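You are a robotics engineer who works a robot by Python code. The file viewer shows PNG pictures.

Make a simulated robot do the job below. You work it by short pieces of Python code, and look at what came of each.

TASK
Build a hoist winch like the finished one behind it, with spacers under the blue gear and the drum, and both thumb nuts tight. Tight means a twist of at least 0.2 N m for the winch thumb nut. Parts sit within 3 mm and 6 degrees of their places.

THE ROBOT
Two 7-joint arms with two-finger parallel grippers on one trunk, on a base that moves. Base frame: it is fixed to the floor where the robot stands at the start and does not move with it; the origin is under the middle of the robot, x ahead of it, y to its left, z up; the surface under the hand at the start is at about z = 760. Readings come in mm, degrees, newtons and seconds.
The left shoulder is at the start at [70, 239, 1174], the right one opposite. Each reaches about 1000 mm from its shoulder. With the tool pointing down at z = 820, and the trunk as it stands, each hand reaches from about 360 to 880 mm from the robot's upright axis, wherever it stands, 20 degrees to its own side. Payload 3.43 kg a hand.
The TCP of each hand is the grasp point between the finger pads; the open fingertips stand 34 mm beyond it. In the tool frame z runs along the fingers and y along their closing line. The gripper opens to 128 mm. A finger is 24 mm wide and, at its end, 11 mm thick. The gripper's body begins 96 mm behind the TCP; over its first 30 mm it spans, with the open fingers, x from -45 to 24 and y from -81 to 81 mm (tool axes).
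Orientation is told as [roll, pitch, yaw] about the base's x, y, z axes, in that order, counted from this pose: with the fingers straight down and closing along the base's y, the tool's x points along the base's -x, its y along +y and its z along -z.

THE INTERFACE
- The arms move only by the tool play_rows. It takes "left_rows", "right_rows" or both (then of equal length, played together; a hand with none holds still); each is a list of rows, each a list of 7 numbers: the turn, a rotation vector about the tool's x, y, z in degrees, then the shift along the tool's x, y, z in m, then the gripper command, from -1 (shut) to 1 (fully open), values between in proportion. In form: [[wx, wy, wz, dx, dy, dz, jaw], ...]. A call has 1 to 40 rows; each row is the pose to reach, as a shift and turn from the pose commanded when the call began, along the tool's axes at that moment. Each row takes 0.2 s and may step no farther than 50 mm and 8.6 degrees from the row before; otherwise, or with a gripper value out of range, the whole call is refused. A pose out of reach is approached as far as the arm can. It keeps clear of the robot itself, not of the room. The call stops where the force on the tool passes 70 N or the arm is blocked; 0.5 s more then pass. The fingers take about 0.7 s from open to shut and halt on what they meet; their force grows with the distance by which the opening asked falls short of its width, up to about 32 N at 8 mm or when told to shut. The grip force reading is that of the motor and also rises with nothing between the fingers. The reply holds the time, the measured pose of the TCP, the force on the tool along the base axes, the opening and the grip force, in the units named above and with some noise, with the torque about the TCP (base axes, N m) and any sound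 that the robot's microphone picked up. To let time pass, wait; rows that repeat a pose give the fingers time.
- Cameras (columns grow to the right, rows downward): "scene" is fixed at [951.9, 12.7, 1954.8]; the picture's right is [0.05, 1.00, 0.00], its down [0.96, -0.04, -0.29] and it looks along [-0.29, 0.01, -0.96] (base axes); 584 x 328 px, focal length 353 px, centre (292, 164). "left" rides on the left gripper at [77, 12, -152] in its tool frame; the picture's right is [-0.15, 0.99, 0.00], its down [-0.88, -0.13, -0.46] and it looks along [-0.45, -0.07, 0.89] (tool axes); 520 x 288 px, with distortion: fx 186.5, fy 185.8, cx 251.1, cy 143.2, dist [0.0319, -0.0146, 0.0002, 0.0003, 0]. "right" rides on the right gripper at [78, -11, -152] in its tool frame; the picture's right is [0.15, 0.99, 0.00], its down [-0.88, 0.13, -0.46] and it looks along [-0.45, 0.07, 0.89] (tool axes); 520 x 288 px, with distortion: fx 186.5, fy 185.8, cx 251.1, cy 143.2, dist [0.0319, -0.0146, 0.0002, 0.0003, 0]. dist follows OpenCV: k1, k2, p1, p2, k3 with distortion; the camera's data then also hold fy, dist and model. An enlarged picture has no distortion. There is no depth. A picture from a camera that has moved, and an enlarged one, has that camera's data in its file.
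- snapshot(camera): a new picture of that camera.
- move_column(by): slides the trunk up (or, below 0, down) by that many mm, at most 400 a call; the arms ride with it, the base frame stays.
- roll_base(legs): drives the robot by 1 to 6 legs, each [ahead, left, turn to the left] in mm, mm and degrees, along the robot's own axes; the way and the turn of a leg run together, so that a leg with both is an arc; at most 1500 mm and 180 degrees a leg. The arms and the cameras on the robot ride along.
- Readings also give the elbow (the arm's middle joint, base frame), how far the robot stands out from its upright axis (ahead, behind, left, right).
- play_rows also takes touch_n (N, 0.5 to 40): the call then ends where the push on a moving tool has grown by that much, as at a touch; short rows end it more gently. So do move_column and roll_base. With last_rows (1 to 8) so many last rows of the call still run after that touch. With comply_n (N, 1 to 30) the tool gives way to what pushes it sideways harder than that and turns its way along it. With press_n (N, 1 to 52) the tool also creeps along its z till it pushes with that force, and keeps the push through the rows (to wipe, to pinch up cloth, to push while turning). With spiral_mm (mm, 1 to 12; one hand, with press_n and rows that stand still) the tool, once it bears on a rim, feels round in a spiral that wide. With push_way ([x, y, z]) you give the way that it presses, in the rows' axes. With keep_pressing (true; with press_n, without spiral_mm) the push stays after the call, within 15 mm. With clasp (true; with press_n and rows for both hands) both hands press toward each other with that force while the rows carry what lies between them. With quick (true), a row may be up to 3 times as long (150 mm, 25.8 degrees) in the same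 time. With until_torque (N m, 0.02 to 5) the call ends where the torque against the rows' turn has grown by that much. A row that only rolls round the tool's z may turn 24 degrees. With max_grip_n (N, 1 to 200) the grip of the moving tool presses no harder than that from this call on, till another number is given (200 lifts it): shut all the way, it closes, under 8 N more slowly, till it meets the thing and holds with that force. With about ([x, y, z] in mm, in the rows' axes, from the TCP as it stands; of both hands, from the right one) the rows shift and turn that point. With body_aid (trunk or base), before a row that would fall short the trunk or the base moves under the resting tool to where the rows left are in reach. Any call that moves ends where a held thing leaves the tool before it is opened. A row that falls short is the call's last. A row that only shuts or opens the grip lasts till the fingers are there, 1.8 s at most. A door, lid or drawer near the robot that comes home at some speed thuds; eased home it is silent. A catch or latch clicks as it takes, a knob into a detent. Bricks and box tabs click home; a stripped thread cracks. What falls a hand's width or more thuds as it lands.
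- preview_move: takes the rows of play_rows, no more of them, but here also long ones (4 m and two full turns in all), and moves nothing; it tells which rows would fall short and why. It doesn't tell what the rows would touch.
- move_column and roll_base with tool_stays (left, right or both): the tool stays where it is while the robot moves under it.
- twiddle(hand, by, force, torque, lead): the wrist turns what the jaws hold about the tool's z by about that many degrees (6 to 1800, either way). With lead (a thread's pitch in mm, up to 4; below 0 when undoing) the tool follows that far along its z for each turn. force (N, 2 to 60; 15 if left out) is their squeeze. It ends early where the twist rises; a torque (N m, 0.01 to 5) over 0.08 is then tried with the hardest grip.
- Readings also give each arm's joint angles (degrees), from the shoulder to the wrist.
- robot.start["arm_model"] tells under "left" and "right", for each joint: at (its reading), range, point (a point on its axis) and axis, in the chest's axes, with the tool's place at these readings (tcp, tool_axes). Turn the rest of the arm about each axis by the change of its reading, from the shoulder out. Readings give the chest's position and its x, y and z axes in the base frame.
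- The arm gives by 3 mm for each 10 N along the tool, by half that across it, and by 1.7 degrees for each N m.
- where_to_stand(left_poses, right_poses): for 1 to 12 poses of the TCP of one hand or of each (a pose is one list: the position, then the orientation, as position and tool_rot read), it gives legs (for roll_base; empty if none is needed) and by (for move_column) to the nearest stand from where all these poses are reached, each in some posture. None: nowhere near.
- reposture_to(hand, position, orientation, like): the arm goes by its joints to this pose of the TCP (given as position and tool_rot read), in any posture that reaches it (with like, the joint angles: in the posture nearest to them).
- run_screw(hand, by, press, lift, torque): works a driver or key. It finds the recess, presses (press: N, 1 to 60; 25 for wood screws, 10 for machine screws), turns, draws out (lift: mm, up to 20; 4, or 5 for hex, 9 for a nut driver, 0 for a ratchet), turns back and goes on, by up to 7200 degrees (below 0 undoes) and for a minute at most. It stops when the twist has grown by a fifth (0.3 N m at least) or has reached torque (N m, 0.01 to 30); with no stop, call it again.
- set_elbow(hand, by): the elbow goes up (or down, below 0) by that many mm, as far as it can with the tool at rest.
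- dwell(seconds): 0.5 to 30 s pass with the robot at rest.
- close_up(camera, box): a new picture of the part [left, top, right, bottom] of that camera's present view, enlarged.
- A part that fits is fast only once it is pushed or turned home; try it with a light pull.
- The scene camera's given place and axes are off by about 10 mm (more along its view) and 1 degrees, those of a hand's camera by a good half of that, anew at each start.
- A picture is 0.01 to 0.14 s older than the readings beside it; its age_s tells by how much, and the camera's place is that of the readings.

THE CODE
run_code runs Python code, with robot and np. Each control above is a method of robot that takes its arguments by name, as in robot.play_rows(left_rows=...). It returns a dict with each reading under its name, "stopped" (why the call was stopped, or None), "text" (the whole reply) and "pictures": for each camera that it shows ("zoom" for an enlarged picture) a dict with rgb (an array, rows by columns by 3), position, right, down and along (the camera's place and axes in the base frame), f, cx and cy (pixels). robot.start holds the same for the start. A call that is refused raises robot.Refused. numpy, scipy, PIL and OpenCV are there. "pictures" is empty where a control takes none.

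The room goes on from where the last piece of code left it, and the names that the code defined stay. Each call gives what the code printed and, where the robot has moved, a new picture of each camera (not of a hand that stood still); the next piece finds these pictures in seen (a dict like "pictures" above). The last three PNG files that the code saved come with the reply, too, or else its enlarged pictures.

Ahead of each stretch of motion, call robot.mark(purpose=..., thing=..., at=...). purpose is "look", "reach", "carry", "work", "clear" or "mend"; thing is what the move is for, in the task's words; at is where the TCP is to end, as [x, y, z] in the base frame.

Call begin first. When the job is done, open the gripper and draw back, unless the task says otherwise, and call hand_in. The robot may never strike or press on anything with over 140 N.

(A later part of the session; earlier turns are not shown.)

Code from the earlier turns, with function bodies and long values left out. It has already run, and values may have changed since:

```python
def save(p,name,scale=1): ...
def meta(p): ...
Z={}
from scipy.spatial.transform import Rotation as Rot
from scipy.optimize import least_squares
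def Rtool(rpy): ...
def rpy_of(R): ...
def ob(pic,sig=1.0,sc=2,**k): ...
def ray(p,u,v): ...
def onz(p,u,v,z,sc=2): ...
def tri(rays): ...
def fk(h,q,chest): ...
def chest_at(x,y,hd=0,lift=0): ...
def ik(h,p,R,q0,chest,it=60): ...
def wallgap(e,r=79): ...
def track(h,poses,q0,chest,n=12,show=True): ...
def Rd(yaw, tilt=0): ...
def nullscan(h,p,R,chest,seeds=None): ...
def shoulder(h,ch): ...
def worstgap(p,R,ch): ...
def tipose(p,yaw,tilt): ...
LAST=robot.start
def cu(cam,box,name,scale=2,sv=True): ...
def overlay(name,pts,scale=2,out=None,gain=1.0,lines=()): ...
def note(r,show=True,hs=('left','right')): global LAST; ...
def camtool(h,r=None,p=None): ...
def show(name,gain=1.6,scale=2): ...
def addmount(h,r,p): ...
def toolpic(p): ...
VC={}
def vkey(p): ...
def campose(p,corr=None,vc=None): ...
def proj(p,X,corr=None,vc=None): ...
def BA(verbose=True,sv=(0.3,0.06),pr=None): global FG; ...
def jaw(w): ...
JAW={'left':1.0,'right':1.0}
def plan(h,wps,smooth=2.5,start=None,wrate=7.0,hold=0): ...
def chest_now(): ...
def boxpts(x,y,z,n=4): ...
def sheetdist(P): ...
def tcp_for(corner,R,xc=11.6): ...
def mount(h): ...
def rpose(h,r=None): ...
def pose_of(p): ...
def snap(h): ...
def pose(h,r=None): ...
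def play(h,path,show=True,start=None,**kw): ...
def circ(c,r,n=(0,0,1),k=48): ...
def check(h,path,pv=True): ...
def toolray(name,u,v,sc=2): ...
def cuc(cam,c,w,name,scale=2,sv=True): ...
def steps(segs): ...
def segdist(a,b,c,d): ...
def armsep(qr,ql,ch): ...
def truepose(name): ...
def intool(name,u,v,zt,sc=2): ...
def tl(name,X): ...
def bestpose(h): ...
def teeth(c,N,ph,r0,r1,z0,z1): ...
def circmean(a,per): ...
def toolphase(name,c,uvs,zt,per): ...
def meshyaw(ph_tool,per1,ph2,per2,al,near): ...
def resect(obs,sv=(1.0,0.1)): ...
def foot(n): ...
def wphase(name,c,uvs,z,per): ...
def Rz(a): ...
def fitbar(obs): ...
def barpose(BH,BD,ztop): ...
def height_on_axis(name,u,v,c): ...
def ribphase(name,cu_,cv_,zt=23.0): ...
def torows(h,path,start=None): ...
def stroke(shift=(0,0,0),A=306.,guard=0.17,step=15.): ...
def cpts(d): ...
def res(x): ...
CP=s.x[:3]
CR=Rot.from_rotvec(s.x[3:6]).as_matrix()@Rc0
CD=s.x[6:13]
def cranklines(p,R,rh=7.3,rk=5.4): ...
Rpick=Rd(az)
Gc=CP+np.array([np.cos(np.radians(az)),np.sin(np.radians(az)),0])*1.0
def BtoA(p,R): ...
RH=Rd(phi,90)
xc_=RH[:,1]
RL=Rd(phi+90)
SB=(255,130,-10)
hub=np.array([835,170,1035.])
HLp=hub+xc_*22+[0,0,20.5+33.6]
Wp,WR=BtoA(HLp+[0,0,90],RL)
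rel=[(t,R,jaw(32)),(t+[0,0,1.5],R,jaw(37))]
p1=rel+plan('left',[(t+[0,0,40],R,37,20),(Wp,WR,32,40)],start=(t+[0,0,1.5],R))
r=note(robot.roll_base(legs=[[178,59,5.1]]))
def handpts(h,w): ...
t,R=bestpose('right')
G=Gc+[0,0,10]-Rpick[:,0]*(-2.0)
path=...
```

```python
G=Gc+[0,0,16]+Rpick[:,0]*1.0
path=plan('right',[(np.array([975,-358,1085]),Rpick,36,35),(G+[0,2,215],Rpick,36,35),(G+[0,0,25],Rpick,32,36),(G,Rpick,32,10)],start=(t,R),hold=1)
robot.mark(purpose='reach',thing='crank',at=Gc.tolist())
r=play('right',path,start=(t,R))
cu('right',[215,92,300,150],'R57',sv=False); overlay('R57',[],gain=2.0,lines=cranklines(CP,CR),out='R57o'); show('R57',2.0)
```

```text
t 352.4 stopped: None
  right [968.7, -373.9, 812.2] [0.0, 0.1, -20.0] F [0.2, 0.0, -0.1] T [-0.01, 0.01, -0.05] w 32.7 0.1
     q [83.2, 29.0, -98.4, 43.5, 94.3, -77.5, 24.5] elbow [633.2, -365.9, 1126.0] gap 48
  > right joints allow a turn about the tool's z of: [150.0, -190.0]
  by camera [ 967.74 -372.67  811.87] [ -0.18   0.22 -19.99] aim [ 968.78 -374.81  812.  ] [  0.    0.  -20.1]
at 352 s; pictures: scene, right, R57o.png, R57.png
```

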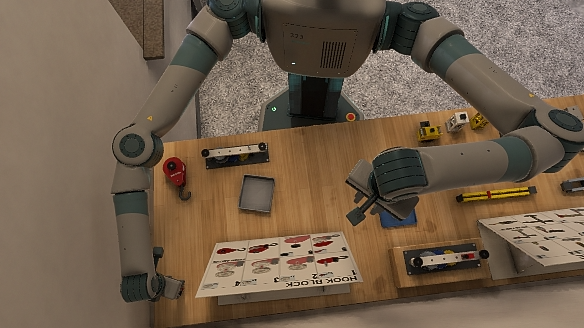

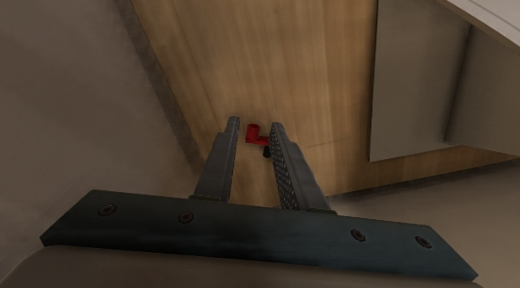

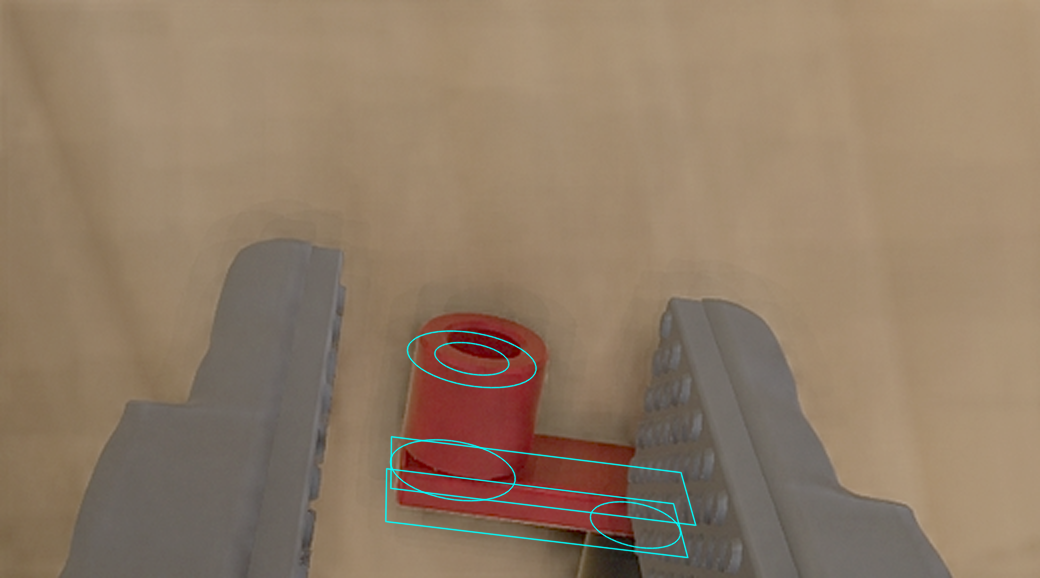

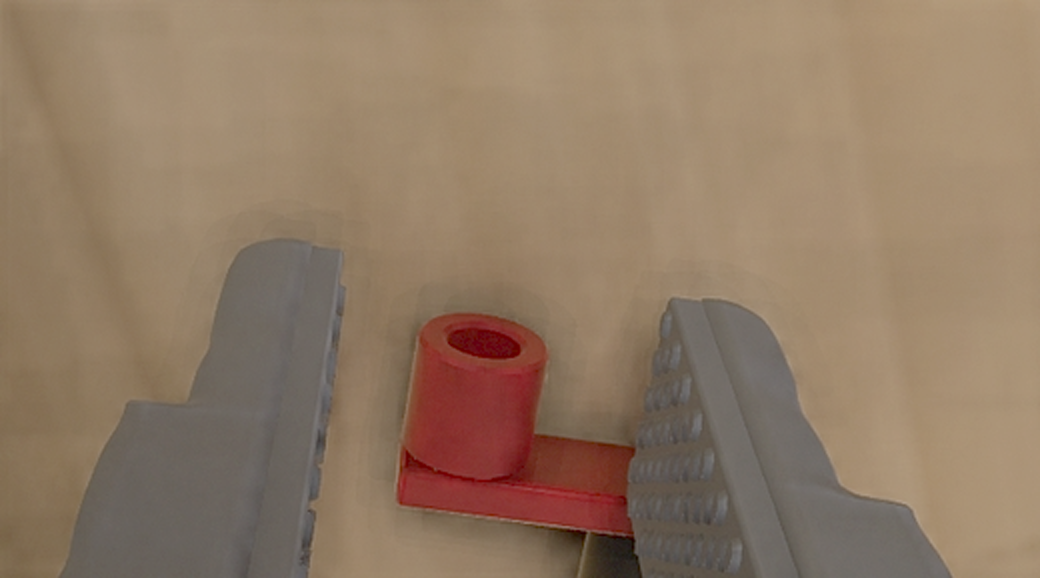

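```python
Pm=cpts(CD)
resect([('R57',CP+CR@Pm['h'],483,344,1.5),('R57',CP+CR@Pm['t0'],397,503,2),('R57',CP+CR@Pm['u0'],401,470,3)])
t,R=truepose('R57'); print(t,rpy_of(R),R.T@(CP-t))
G2=CP-Rpick@[-0.2,0,0]; G2[2]=795.8; print(G2-t)
G2[:2]=t[:2]+(G2-t)[:2]*0.8
path=[(np.r_[G2[:2],z],Rpick,jaw(30)) for z in (809,804.5,800,797.2,795.8,795.8)]
r=play('right',path,start=(t,R))
cu('right',[215,92,300,150],'R58',sv=False); show('R58',2.0)
```

```text
resect [-1.07  1.64 -0.68 -0.06 -0.04 -0.02] max res 1.3790599552560678
[ 968.78 -374.1   813.29] [ -0.22   0.15 -19.99] [-0.36 -0.5  44.87]
[ -0.2   -0.64 -17.49]
t 353.7 stopped: None
  right [968.1, -372.7, 795.0] [0.0, -0.3, -19.9] F [-0.1, 0.0, -0.3] T [0.01, -0.03, 0.01] w 29.9 0.2
     q [81.7, 28.8, -98.0, 42.8, 93.7, -75.9, 24.1] elbow [632.7, -363.7, 1113.9] gap 50
  > right joints allow a turn about the tool's z of: [150.0, -190.0]
  by camera [ 968.87 -374.21  795.05] [ -0.08  -0.12 -20.06] aim [ 968.63 -374.62  795.8 ] [  0.    0.  -20.1]
at 354 s; pictures: scene, right, R58.png
```

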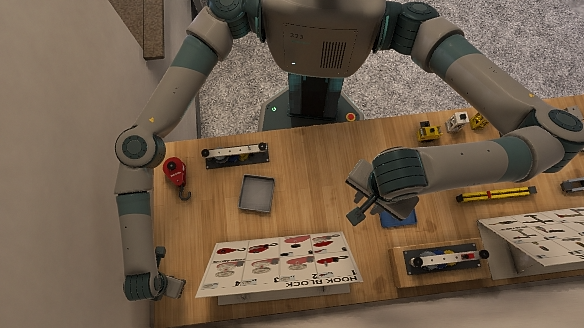

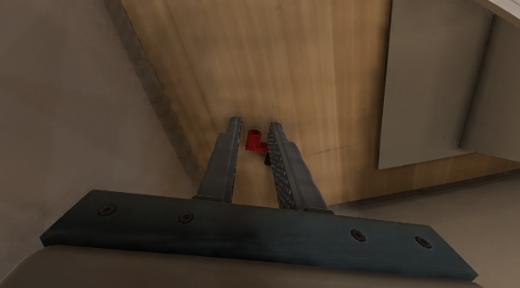

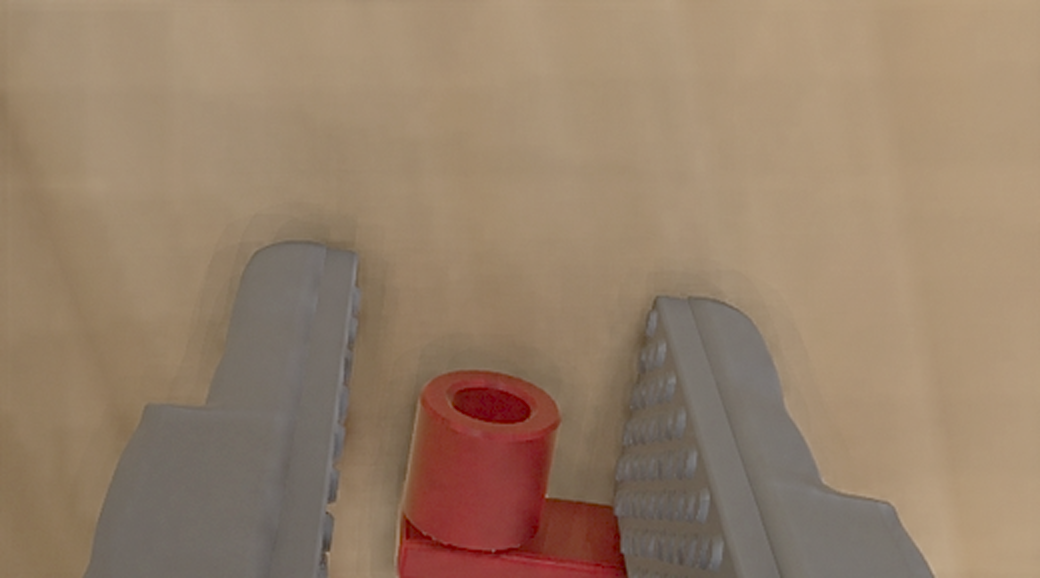

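```python
print(intool('R58',490,405,26.8))
t,R=bestpose('right')
r=play('right',[(t,R,jaw(23)),(t,R,jaw(19)),(t,R,-1.0),(t,R,-1.0)],start=(t,R))
cu('right',[215,105,300,165],'R59',sv=False); show('R59',2.0)
```

```text
[-0.06 -0.1  26.8 ]
t 355.1 stopped: None
  right [968.6, -373.0, 795.0] [0.2, -0.1, -20.1] F [0.4, 0.7, -0.7] T [0.01, 0.03, 0.02] w 13.6 32.3
     q [81.6, 28.5, -97.9, 42.2, 93.9, -76.1, 23.7] elbow [633.4, -360.3, 1113.8] gap 53
  > right joints allow a turn about the tool's z of: [150.0, -190.0]
  by camera [ 968.89 -375.22  796.69] [ -0.01  -0.07 -20.08] aim [ 968.48 -373.45  795.02] [ -0.04  -0.21 -19.98]
at 355 s; pictures: scene, right, R59.png
```

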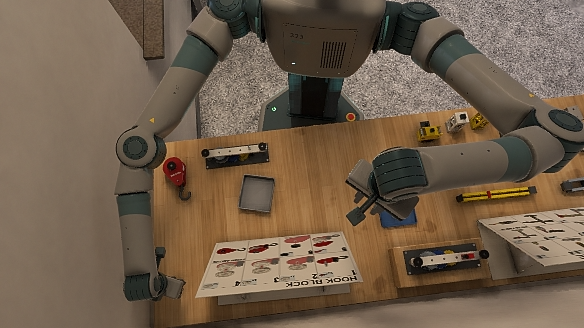

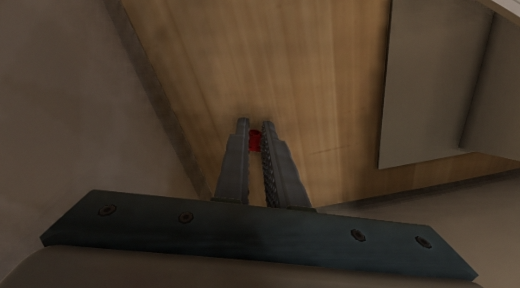

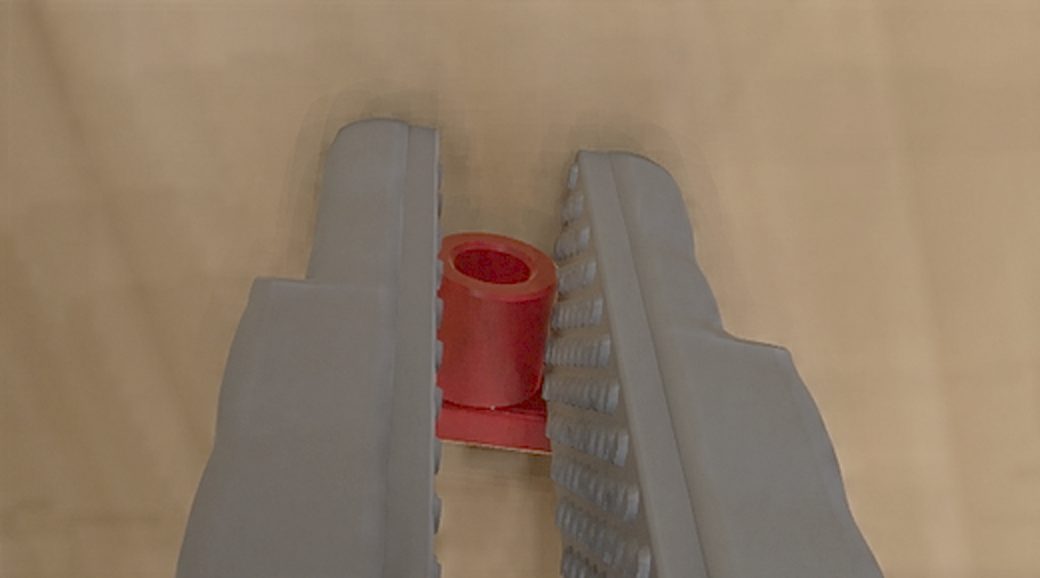

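```python
t,R=bestpose('right'); ch=chest_now()
Ck=R.T@CR; hp=intool('R59',492,266,26.8); print(hp,Ck)
phi=50; xw=np.array([np.cos(np.radians(phi+90)),np.sin(np.radians(phi+90)),0]); Cw=np.array([xw,np.cross([0,0,1],xw),[0,0,1]]).T
RH=Cw@Ck.T; tl_,Rl_=bestpose('left'); hub=np.r_[tl_[:2]-xw[:2]*22.2,1035.]; HRp=hub-RH@hp; print(hub,HRp,rpy_of(RH))
wps=[(t+[0,1,30],R,None,14),((974,-362,1000),R,None,40),((978,-320,1078),Rd(-15),None,40),((955,-150,1085),Rd(5,12),None,42),((915,20,1075),Rd(25,42),None,42),((868,112,1048),Rd(42,72),None,40),(HRp,RH,None,30)]
path=plan('right',wps,start=(t,R),hold=1,wrate=7.5)
check('right',path); print([worstgap(p,R_,ch)[0] for p,R_,j in path])
PL=handpts('left',0)@Rl_.T+tl_
print('to left hand',[int(np.linalg.norm((handpts('right',0)@R_.T+p)[:,None]-PL[None],axis=2).min()) for p,R_,j in path[-12:]])
q=np.array(LAST['right_joint angles'])
for i,(p,R_,j) in enumerate(path):
    q,e=ik('right',p,R_,q,ch)
    if i>len(path)-12: print(np.round(q),np.round(fk('right',q,ch)[2][3]))
```

```text
[-0.02  0.01 26.8 ] [[ 0.   -0.04 -1.  ]
 [ 1.    0.03 -0.  ]
 [ 0.03 -1.    0.04]]
[ 836.21  166.51 1035.  ] [ 819.67  145.46 1033.85] [-179.7   -87.57 -128.49]
29 rows {'wall': 19.12, 'sheet': 32.04, 'lowz': 764.83, 'elb': 41.6, 'worst': 41.0, 'err': 0.0} [ 57.  29. -77. 124.  -9. -28.  69.] [ 578. -360.  970.]
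every row is in reach
[58, 56, 51, 46, 43, 42, 44, 50, 59, 62, 59, 55, 56, 56, 54, 50, 49, 51, 51, 49, 45, 42, 42, 42, 41, 41, 43, 44, 44]
to left hand [101, 87, 71, 58, 55, 63, 77, 86, 93, 96, 96, 96]
[100.  29. -91. 110.  67. -63.  55.] [ 634. -362. 1241.]
[ 97.  29. -91. 114.  58. -59.  58.] [ 636. -365. 1223.]
[ 94.  30. -90. 118.  48. -55.  62.] [ 635. -369. 1198.]
[ 89.  30. -89. 121.  38. -52.  64.] [ 634. -371. 1168.]
[ 84.  30. -88. 123.  28. -49.  66.] [ 632. -371. 1133.]
[ 78.  30. -86. 124.  18. -45.  67.] [ 625. -371. 1093.]
[ 71.  30. -83. 125.   8. -40.  68.] [ 612. -371. 1050.]
[ 64.  30. -80. 125.  -1. -34.  69.] [ 596. -367. 1008.]
[ 59.  30. -78. 124.  -7. -30.  69.] [ 583. -362.  980.]
[ 57.  29. -77. 124.  -9. -28.  69.] [ 578. -360.  970.]
[ 57.  29. -77. 124.  -9. -28.  69.] [ 578. -360.  970.]
at 355 s; pictures: scene
```

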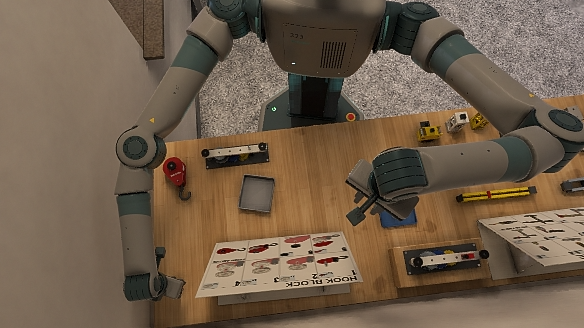

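```python
wps[2]=((978,-325,1090),Rd(-15),None,40); wps[3]=((955,-150,1092),Rd(5,12),None,42)
path=plan('right',wps,start=(t,R),hold=1,wrate=7.5)
robot.mark(purpose='carry',thing='crank',at=HRp.tolist())
r=play('right',path,start=(t,R))
def crank_world():
    t,R=bestpose('right'); return t+R@hp,R@Ck
cp,cR=crank_world(); print(cp,cR)
cu('left',[200,60,300,130],'L60',sv=False); overlay('L60',[],gain=1.5,lines=cranklines(cp,cR))
cu('right',[200,90,320,180],'R60',sv=False); overlay('R60',[],gain=1.7,lines=cranklines(cp,cR))
```

```text
t 361.7 stopped: None
  right [820.0, 146.2, 1035.1] [177.4, -87.6, -125.9] F [-0.6, 0.3, 0.5] T [-0.01, -0.03, -0.04] w 13.6 31.5
     q [55.9, 29.0, -75.3, 124.8, -6.2, -29.1, 65.7] elbow [575.5, -357.6, 964.0] gap 60
  > right joints allow a turn about the tool's z of: [200.0, -320.0]
  by camera [ 820.36  146.83 1035.35] [ 177.98  -87.67 -126.62] aim [ 819.67  145.46 1033.85] [-179.7   -87.57 -128.49]
[ 836.87  167.46 1036.35] [[-0.76 -0.65  0.  ]
 [ 0.65 -0.76 -0.  ]
 [ 0.    0.    1.  ]]
at 362 s; pictures: scene, right, L60.png, R60.png
```

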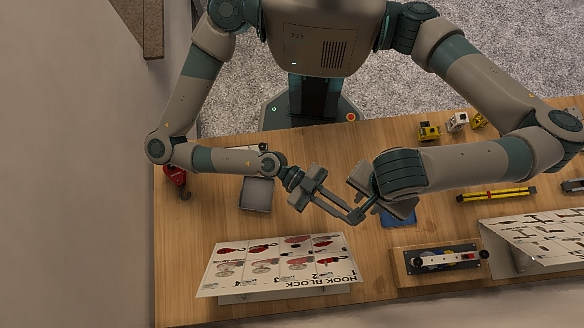

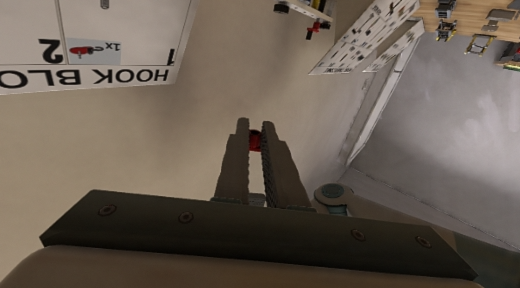

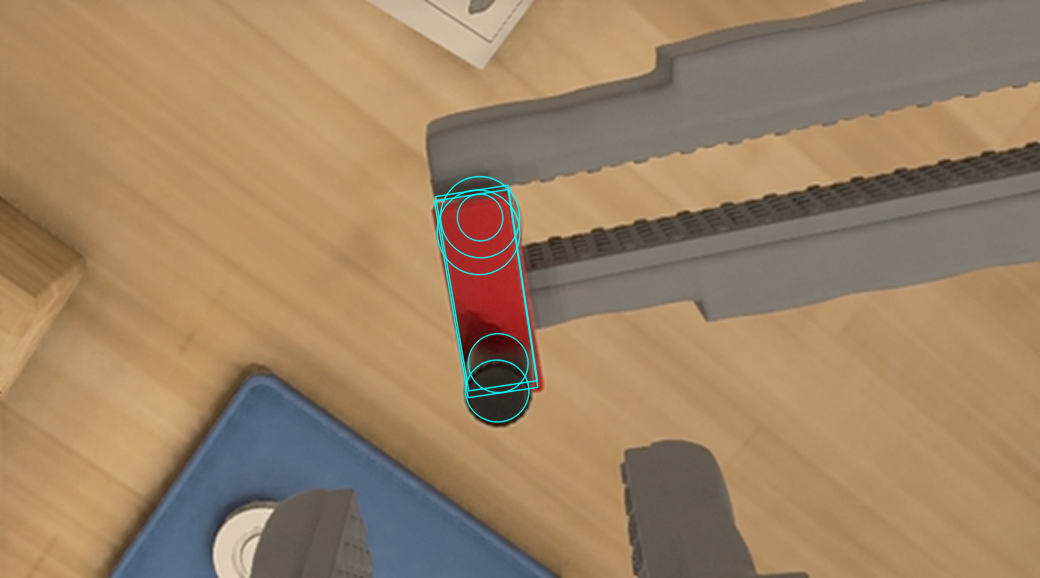

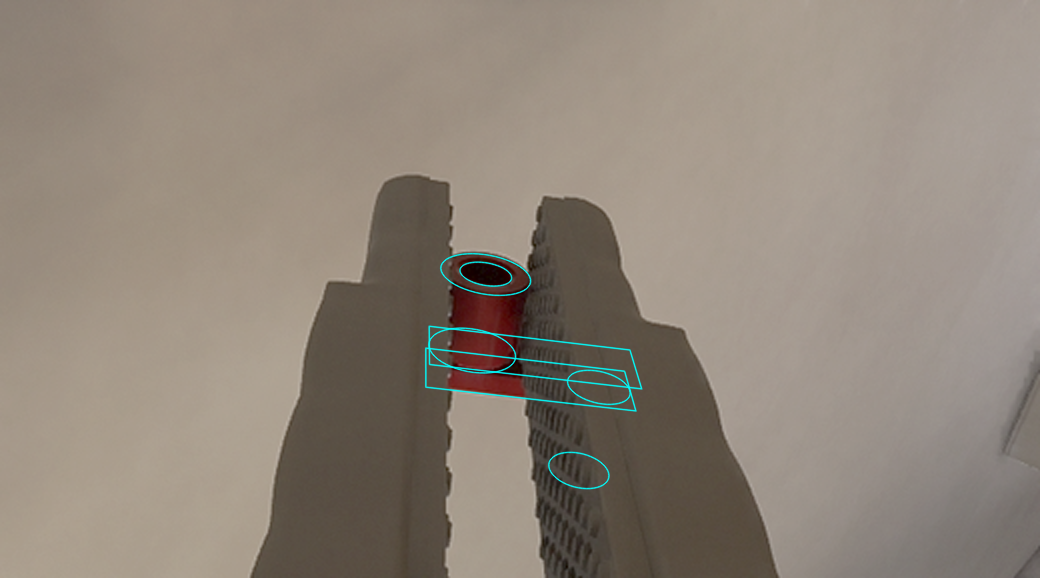

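```python
cuc('right',(305,20),70,'Rmod2',sv=False); show('Rmod2',1.7)
k=cp+cR@[22.2,0,18.5+17.6]
resect([('L60',k,497,394,1.5),('L60',cp+cR@[27.9,-6.4,18.5],543,388,2)],sv=(1.2,0.1))
t,R=truepose('L60'); print(t,rpy_of(R),R.T@(k-t))
yawk=np.degrees(np.arctan2(cR[1,0],cR[0,0])); RLk=Rd(yawk); Gl=cp+cR@[22.2,0,18.5+3.5+33.6]; print(yawk,Gl)
path=plan('left',[(Gl+[0,0,22],RLk,30,24),(Gl,RLk,28,9)],start=(t,R),hold=1)
robot.mark(purpose='reach',thing='crank',at=Gl.tolist())
r=play('left',path,start=(t,R))
print(LAST['right_position'],LAST['right_ft_force'])
cp,cR=crank_world()
cu('left',[205,75,290,140],'L61',sv=False); overlay('L61',[],gain=1.5,lines=cranklines(cp,cR),out='L61o'); show('L61',1.6)
```

```text
resect [-2.39  0.39 -2.94 -0.06 -0.42 -0.07] max res 31.048126178782987
[ 821.65  183.57 1179.52] [ -0.33   0.12 139.18] [ -0.3    3.   107.02]
139.61915045591152 [ 820.08  181.83 1091.99]
t 363.6 stopped: None
  left [818.5, 180.0, 1089.0] [0.5, 0.1, 139.7] F [-0.8, 0.6, 0.5] T [-0.01, 0.02, 0.03] w 28.3 0.0
     q [105.8, 35.7, -86.8, 109.4, 106.3, -97.0, -135.2] elbow [754.9, 511.5, 1272.1] 
  > left joints allow a turn about the tool's z of: [40.0, -330.0]
  by camera [ 818.3   180.   1089.47] [  0.35   0.05 139.73] aim [ 820.08  181.83 1091.99] [  0.     0.   139.62]
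[820.9, 146.6, 1034.7] [0.2, 0.3, -1.0]
at 364 s; pictures: scene, left, Rmod2.png, L61o.png, L61.png
```

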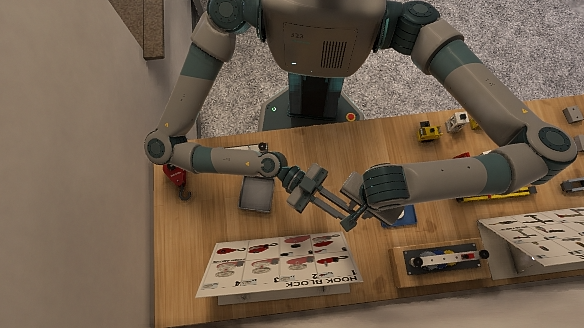

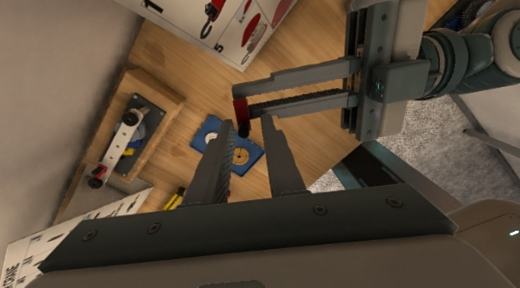

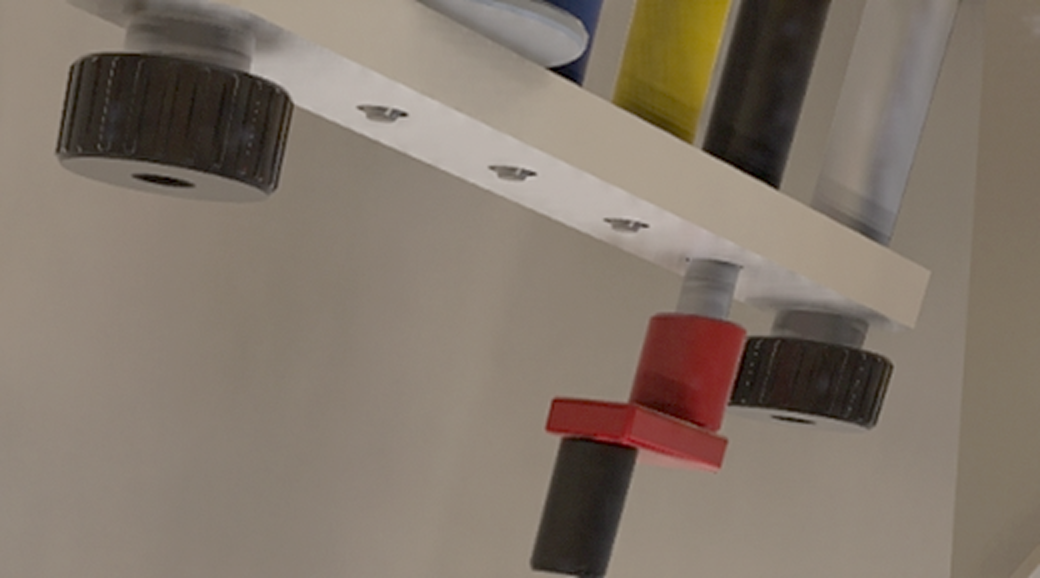

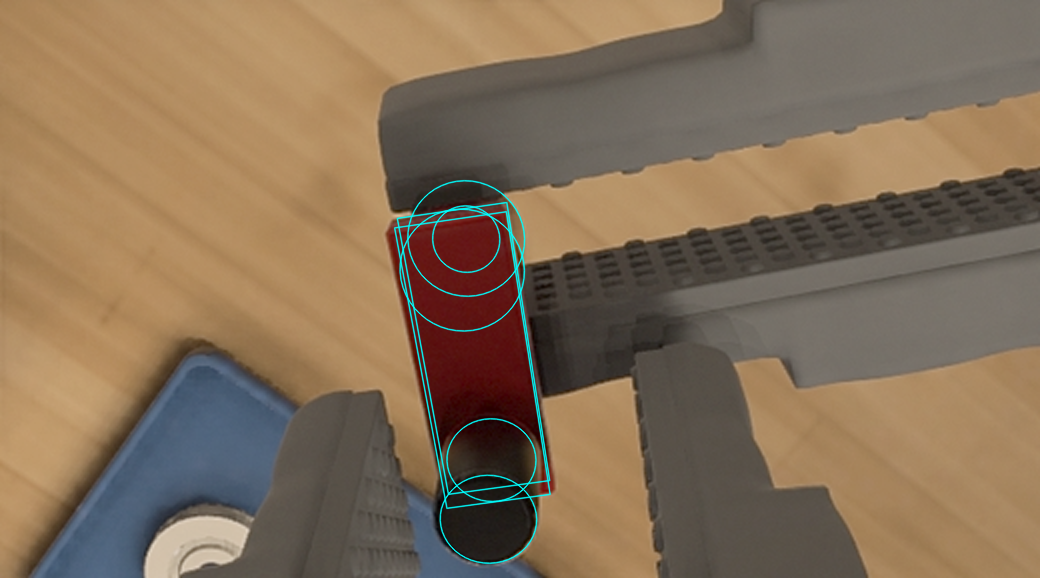

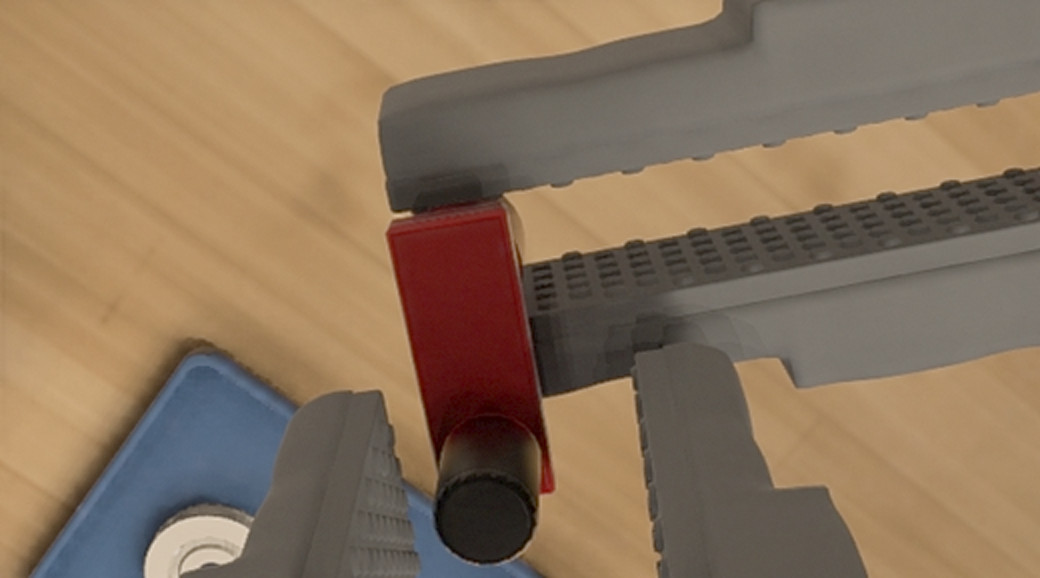

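```python
VC.pop(vkey(Z['L60']),None)
def fitcrank(name,obs,z0,sz=0.7,st=1.0):
    p=toolpic(Z[name]); B0=np.diag([-1.,1,-1])
    def res(x):
        Rk=Rot.from_rotvec(np.radians(x[3:])).as_matrix()@B0
        r=[(proj(p,x[:3]+Rk@np.array(P,float))-[u/2,v/2])/0.7 for P,(u,v) in obs]
        return np.r_[np.concatenate(r),(x[2]-z0)/sz,x[3:5]/st]
    s=least_squares(res,[22,0,z0,0,0,0]); print('crank in tool',s.x,np.abs(s.fun).max())
    return s.x[:3],Rot.from_rotvec(np.radians(s.x[3:])).as_matrix()@B0
kp,kR=fitcrank('L61',[((22.0,0,36.3),(486,519)),((-7.2,-6.5,18.5),(388,235)),((-7.2,6.5,18.5),(505,208)),((28.2,6.5,18.5),(555,491))],1089.2-1036.2)
print('handle mid',kp+kR@[22,0,28])
overlay('L61',[],gain=1.5,lines=[tl('L61',L) for L in cranklines(kp,kR)],out='L61o')
```

```text
crank in tool [23.45 -3.7  53.15 -1.06  1.09 -1.68] 3.2257142892014814
handle mid [ 0.93 -3.56 25.57]
at 364 s; pictures: L61o.png
```

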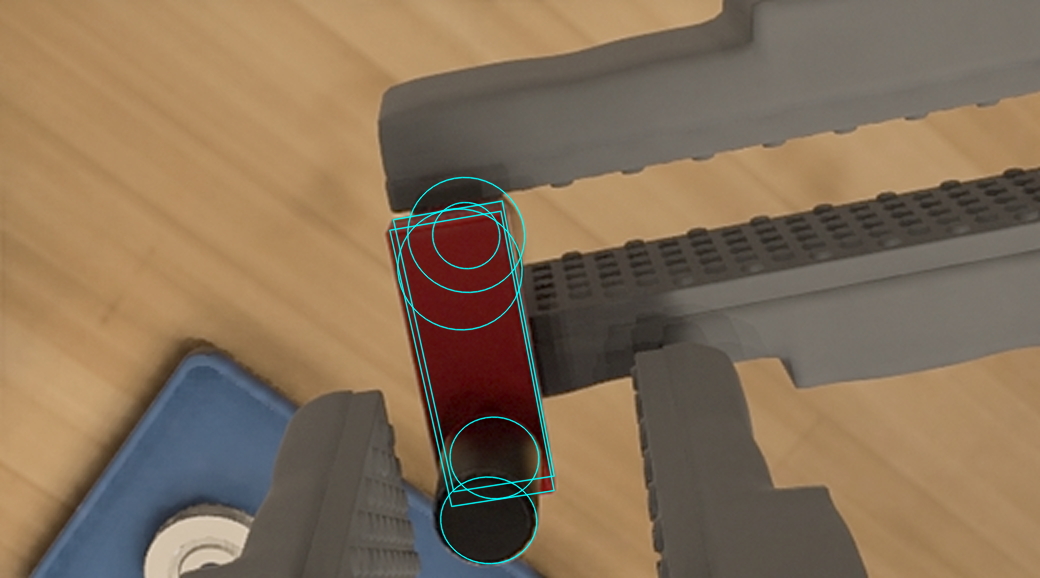

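```python
t,R=bestpose('left'); G2=t+R@[0.5,-3.1,0]+[0,0,1.8]; Rk2=Rd(139.7)
r=play('left',[((t+G2)/2,Rk2,jaw(26)),(G2,Rk2,jaw(24)),(G2,Rk2,jaw(21)),(G2,Rk2,jaw(18))],start=(t,R))
cu('left',[205,75,290,140],'L62',sv=False); show('L62',1.6)
```

```text
t 364.9 stopped: None
  left [820.6, 180.5, 1092.9] [-0.1, 0.1, 139.7] F [0.6, 0.1, -0.8] T [0.03, 0.03, 0.03] w 18.0 0.0
     q [106.0, 35.6, -86.8, 109.0, 106.1, -97.5, -135.5] elbow [753.4, 509.4, 1278.1] 
  > left joints allow a turn about the tool's z of: [40.0, -330.0]
  by camera [ 819.98  180.91 1092.04] [ -0.16  -0.   139.63] aim [ 820.79  182.04 1091.01] [  0.    0.  139.7]
at 365 s; pictures: scene, left, L62.png
```

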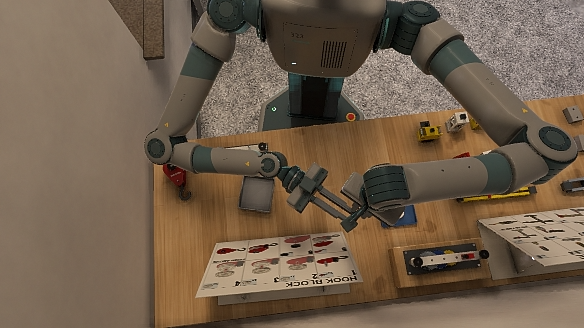

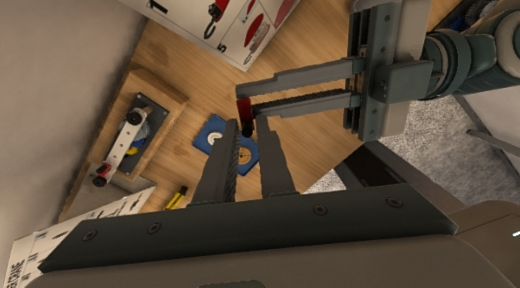

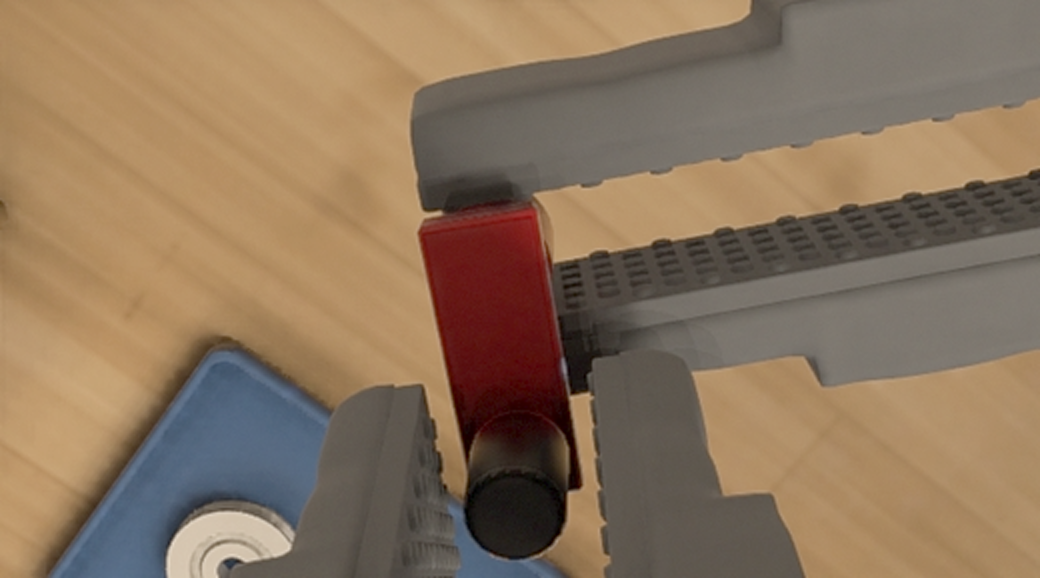

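```python
import inspect
print(intool('L62',516,514,19.8))
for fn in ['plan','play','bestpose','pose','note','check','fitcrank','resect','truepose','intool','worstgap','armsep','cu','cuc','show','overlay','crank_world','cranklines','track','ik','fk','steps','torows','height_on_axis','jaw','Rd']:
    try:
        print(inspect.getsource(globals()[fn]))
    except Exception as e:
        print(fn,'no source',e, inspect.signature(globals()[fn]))
print(JAW)
print(LAST['text'] if 'text' in LAST else LAST.keys())
```

```text
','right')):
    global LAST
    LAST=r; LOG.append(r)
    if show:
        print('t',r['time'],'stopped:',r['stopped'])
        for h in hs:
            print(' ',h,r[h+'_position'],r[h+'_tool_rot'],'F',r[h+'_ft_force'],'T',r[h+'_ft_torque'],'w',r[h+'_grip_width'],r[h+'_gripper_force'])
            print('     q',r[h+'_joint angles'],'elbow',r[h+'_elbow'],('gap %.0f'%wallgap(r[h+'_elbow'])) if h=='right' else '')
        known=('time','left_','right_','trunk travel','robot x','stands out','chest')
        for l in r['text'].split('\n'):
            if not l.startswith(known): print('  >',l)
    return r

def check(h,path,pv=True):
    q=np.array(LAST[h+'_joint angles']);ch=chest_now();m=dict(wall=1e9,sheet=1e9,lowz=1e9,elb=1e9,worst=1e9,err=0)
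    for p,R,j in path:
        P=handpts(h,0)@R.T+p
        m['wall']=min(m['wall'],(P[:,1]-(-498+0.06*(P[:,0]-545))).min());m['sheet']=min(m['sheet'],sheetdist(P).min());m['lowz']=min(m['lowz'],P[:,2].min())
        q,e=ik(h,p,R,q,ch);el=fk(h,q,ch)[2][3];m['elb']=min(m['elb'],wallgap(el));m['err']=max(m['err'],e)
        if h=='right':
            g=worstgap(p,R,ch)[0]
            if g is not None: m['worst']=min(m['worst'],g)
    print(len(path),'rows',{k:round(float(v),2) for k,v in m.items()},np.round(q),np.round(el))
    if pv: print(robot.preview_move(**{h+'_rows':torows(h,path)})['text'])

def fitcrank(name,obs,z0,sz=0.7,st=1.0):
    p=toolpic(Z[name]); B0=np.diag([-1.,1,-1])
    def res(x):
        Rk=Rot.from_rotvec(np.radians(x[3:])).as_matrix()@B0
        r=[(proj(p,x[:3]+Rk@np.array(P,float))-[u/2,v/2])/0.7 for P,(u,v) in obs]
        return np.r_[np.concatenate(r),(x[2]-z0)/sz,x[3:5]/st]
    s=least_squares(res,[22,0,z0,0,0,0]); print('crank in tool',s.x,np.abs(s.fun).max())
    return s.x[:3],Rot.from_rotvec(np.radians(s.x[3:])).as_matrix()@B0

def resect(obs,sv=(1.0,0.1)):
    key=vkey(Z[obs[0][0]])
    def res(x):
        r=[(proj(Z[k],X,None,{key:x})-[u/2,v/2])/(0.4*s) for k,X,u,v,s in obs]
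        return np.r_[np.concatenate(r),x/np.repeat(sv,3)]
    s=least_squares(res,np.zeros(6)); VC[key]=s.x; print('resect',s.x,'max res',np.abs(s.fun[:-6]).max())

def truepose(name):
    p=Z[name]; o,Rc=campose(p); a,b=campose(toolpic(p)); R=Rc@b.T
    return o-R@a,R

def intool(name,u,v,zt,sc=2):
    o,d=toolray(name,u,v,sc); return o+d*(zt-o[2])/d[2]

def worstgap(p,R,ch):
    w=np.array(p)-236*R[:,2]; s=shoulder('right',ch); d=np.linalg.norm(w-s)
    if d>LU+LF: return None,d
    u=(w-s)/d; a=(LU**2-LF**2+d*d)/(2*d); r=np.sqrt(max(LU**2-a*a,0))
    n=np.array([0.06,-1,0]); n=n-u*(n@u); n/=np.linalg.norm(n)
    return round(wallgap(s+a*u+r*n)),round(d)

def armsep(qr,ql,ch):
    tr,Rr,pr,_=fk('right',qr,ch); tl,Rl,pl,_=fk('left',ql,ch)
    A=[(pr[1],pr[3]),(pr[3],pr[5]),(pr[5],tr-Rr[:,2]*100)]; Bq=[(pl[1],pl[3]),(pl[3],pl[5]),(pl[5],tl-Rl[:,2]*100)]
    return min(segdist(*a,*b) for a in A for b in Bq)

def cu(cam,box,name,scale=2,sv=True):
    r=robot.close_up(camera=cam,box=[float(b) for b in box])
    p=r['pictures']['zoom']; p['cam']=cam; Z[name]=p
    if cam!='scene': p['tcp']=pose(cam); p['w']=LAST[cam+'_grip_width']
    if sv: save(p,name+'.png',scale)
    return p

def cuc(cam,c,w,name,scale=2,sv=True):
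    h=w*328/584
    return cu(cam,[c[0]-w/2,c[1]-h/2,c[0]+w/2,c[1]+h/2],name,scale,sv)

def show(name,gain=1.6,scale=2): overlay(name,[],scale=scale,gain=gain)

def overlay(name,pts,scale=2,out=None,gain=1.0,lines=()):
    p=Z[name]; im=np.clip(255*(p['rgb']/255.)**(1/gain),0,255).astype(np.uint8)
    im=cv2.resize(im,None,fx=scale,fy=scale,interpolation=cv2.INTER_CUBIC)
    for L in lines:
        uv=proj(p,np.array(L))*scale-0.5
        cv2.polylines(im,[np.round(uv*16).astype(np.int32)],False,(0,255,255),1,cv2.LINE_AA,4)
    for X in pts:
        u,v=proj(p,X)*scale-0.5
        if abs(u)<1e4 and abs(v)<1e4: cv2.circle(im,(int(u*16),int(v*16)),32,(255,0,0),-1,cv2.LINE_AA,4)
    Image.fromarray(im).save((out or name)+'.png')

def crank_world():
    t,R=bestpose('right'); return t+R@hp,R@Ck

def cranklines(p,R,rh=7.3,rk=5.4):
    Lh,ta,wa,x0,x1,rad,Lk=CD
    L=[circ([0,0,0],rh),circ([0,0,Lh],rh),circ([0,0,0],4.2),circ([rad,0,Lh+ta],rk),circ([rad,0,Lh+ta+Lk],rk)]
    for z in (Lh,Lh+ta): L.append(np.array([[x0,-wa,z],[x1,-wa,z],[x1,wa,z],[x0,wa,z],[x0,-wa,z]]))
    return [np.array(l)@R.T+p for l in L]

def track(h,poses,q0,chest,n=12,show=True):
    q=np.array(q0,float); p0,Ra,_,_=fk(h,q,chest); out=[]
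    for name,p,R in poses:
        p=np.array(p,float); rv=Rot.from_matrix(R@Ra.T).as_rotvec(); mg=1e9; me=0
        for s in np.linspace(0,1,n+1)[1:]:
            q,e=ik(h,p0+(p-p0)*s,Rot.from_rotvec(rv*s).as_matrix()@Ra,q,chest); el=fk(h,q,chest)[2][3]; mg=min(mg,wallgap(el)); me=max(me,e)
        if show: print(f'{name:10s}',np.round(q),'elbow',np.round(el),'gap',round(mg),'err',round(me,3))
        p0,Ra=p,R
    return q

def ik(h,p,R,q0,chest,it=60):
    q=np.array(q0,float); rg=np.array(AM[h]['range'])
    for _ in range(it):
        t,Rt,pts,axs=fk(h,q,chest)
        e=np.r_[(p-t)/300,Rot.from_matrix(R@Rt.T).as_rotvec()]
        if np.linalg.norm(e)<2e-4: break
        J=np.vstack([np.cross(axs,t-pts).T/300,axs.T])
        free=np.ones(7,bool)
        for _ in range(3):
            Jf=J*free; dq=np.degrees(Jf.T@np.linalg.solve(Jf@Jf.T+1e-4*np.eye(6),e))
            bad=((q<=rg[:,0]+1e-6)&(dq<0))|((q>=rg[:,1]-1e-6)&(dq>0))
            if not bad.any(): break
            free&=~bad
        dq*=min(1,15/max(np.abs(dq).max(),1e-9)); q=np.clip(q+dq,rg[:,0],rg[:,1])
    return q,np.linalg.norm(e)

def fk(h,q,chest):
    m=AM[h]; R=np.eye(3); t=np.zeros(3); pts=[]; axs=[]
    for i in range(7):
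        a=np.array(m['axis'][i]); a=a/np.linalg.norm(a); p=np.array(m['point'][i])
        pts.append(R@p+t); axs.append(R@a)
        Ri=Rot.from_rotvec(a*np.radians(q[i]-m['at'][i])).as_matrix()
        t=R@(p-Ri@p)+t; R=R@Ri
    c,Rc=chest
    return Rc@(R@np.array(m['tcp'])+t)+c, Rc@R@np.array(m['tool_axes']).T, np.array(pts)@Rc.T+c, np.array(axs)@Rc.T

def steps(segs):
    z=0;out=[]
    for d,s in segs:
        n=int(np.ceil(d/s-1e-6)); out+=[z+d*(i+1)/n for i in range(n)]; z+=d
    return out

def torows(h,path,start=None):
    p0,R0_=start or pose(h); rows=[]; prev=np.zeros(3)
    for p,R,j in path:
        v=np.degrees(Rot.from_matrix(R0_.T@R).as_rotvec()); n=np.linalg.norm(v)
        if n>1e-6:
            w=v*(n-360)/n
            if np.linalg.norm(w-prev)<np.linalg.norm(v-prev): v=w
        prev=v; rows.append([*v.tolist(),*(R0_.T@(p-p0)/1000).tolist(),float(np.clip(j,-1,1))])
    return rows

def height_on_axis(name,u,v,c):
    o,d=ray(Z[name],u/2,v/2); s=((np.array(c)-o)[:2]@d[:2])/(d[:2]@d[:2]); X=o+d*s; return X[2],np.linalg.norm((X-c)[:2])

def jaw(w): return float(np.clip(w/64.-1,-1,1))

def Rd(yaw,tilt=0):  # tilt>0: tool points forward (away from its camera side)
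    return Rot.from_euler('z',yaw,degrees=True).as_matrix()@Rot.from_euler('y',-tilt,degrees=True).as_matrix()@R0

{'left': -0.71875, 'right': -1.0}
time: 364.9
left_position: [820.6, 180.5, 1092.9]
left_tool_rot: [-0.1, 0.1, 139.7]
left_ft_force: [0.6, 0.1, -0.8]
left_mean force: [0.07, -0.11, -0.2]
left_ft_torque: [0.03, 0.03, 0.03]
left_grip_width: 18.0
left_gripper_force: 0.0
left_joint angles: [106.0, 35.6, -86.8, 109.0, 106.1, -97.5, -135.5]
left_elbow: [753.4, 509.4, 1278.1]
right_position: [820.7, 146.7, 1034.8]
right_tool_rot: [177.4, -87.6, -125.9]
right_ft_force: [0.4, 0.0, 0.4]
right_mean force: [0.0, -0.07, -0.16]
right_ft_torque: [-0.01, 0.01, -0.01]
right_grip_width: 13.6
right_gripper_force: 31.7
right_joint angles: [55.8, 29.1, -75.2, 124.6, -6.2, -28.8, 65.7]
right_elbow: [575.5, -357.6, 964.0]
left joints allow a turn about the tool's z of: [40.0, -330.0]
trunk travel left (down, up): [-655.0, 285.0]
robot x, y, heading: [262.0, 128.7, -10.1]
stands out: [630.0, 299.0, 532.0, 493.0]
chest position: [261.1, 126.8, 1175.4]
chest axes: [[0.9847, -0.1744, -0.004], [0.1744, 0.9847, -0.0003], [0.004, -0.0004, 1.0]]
at 365 s; pictures: none, as the robot has not moved
```

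```python
print(intool('L62',516,514,19.8))
print(CD,hp,Ck)
show('L62')
```

```text
[-0.24 -0.7  19.8 ]
[14.2   4.33  6.41 -7.22 27.89 22.45 17.42] [-0.02  0.01 26.8 ] [[ 0.   -0.04 -1.  ]
 [ 1.    0.03 -0.  ]
 [ 0.03 -1.    0.04]]
at 365 s; pictures: L62.png
```

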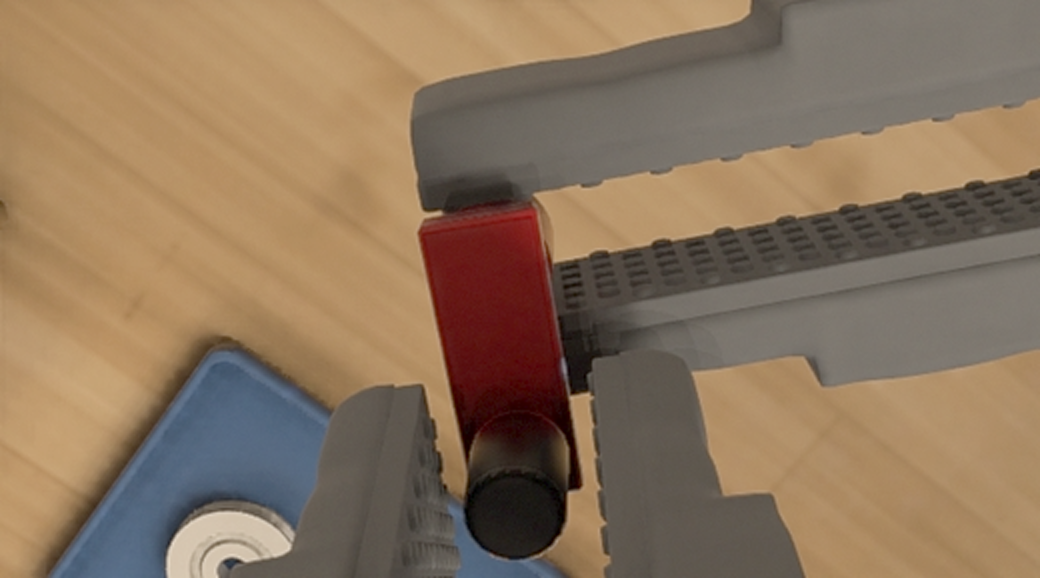

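```python
t,R=bestpose('left')
robot.mark(purpose='reach',thing='crank',at=[float(x) for x in t])
r=robot.play_rows(left_rows=[[0,0,0,0,-0.0004,0,jaw(12)],[0,0,0,0,-0.0004,0,-1],[0,0,0,0,-0.0004,0,-1]]); JAW['left']=-1; note(r)
cu('left',[205,75,290,140],'L63',sv=False); show('L63')
```

```text
t 366.1 stopped: None
  left [820.5, 180.8, 1092.9] [0.0, 0.0, 139.7] F [1.4, -0.5, -0.2] T [-0.05, 0.0, -0.05] w 10.4 32.0
     q [106.0, 35.7, -86.8, 109.0, 106.2, -97.5, -135.6] elbow [752.2, 508.8, 1276.4] 
  right [820.6, 146.7, 1034.8] [178.2, -87.6, -126.6] F [-1.0, 0.0, 0.0] T [0.05, -0.07, 0.05] w 13.6 32.2
     q [55.7, 29.1, -75.2, 124.6, -6.3, -28.7, 65.7] elbow [575.7, -356.3, 962.4] gap 61
  > left joints allow a turn about the tool's z of: [40.0, -330.0]
at 366 s; pictures: scene, left, L63.png
```

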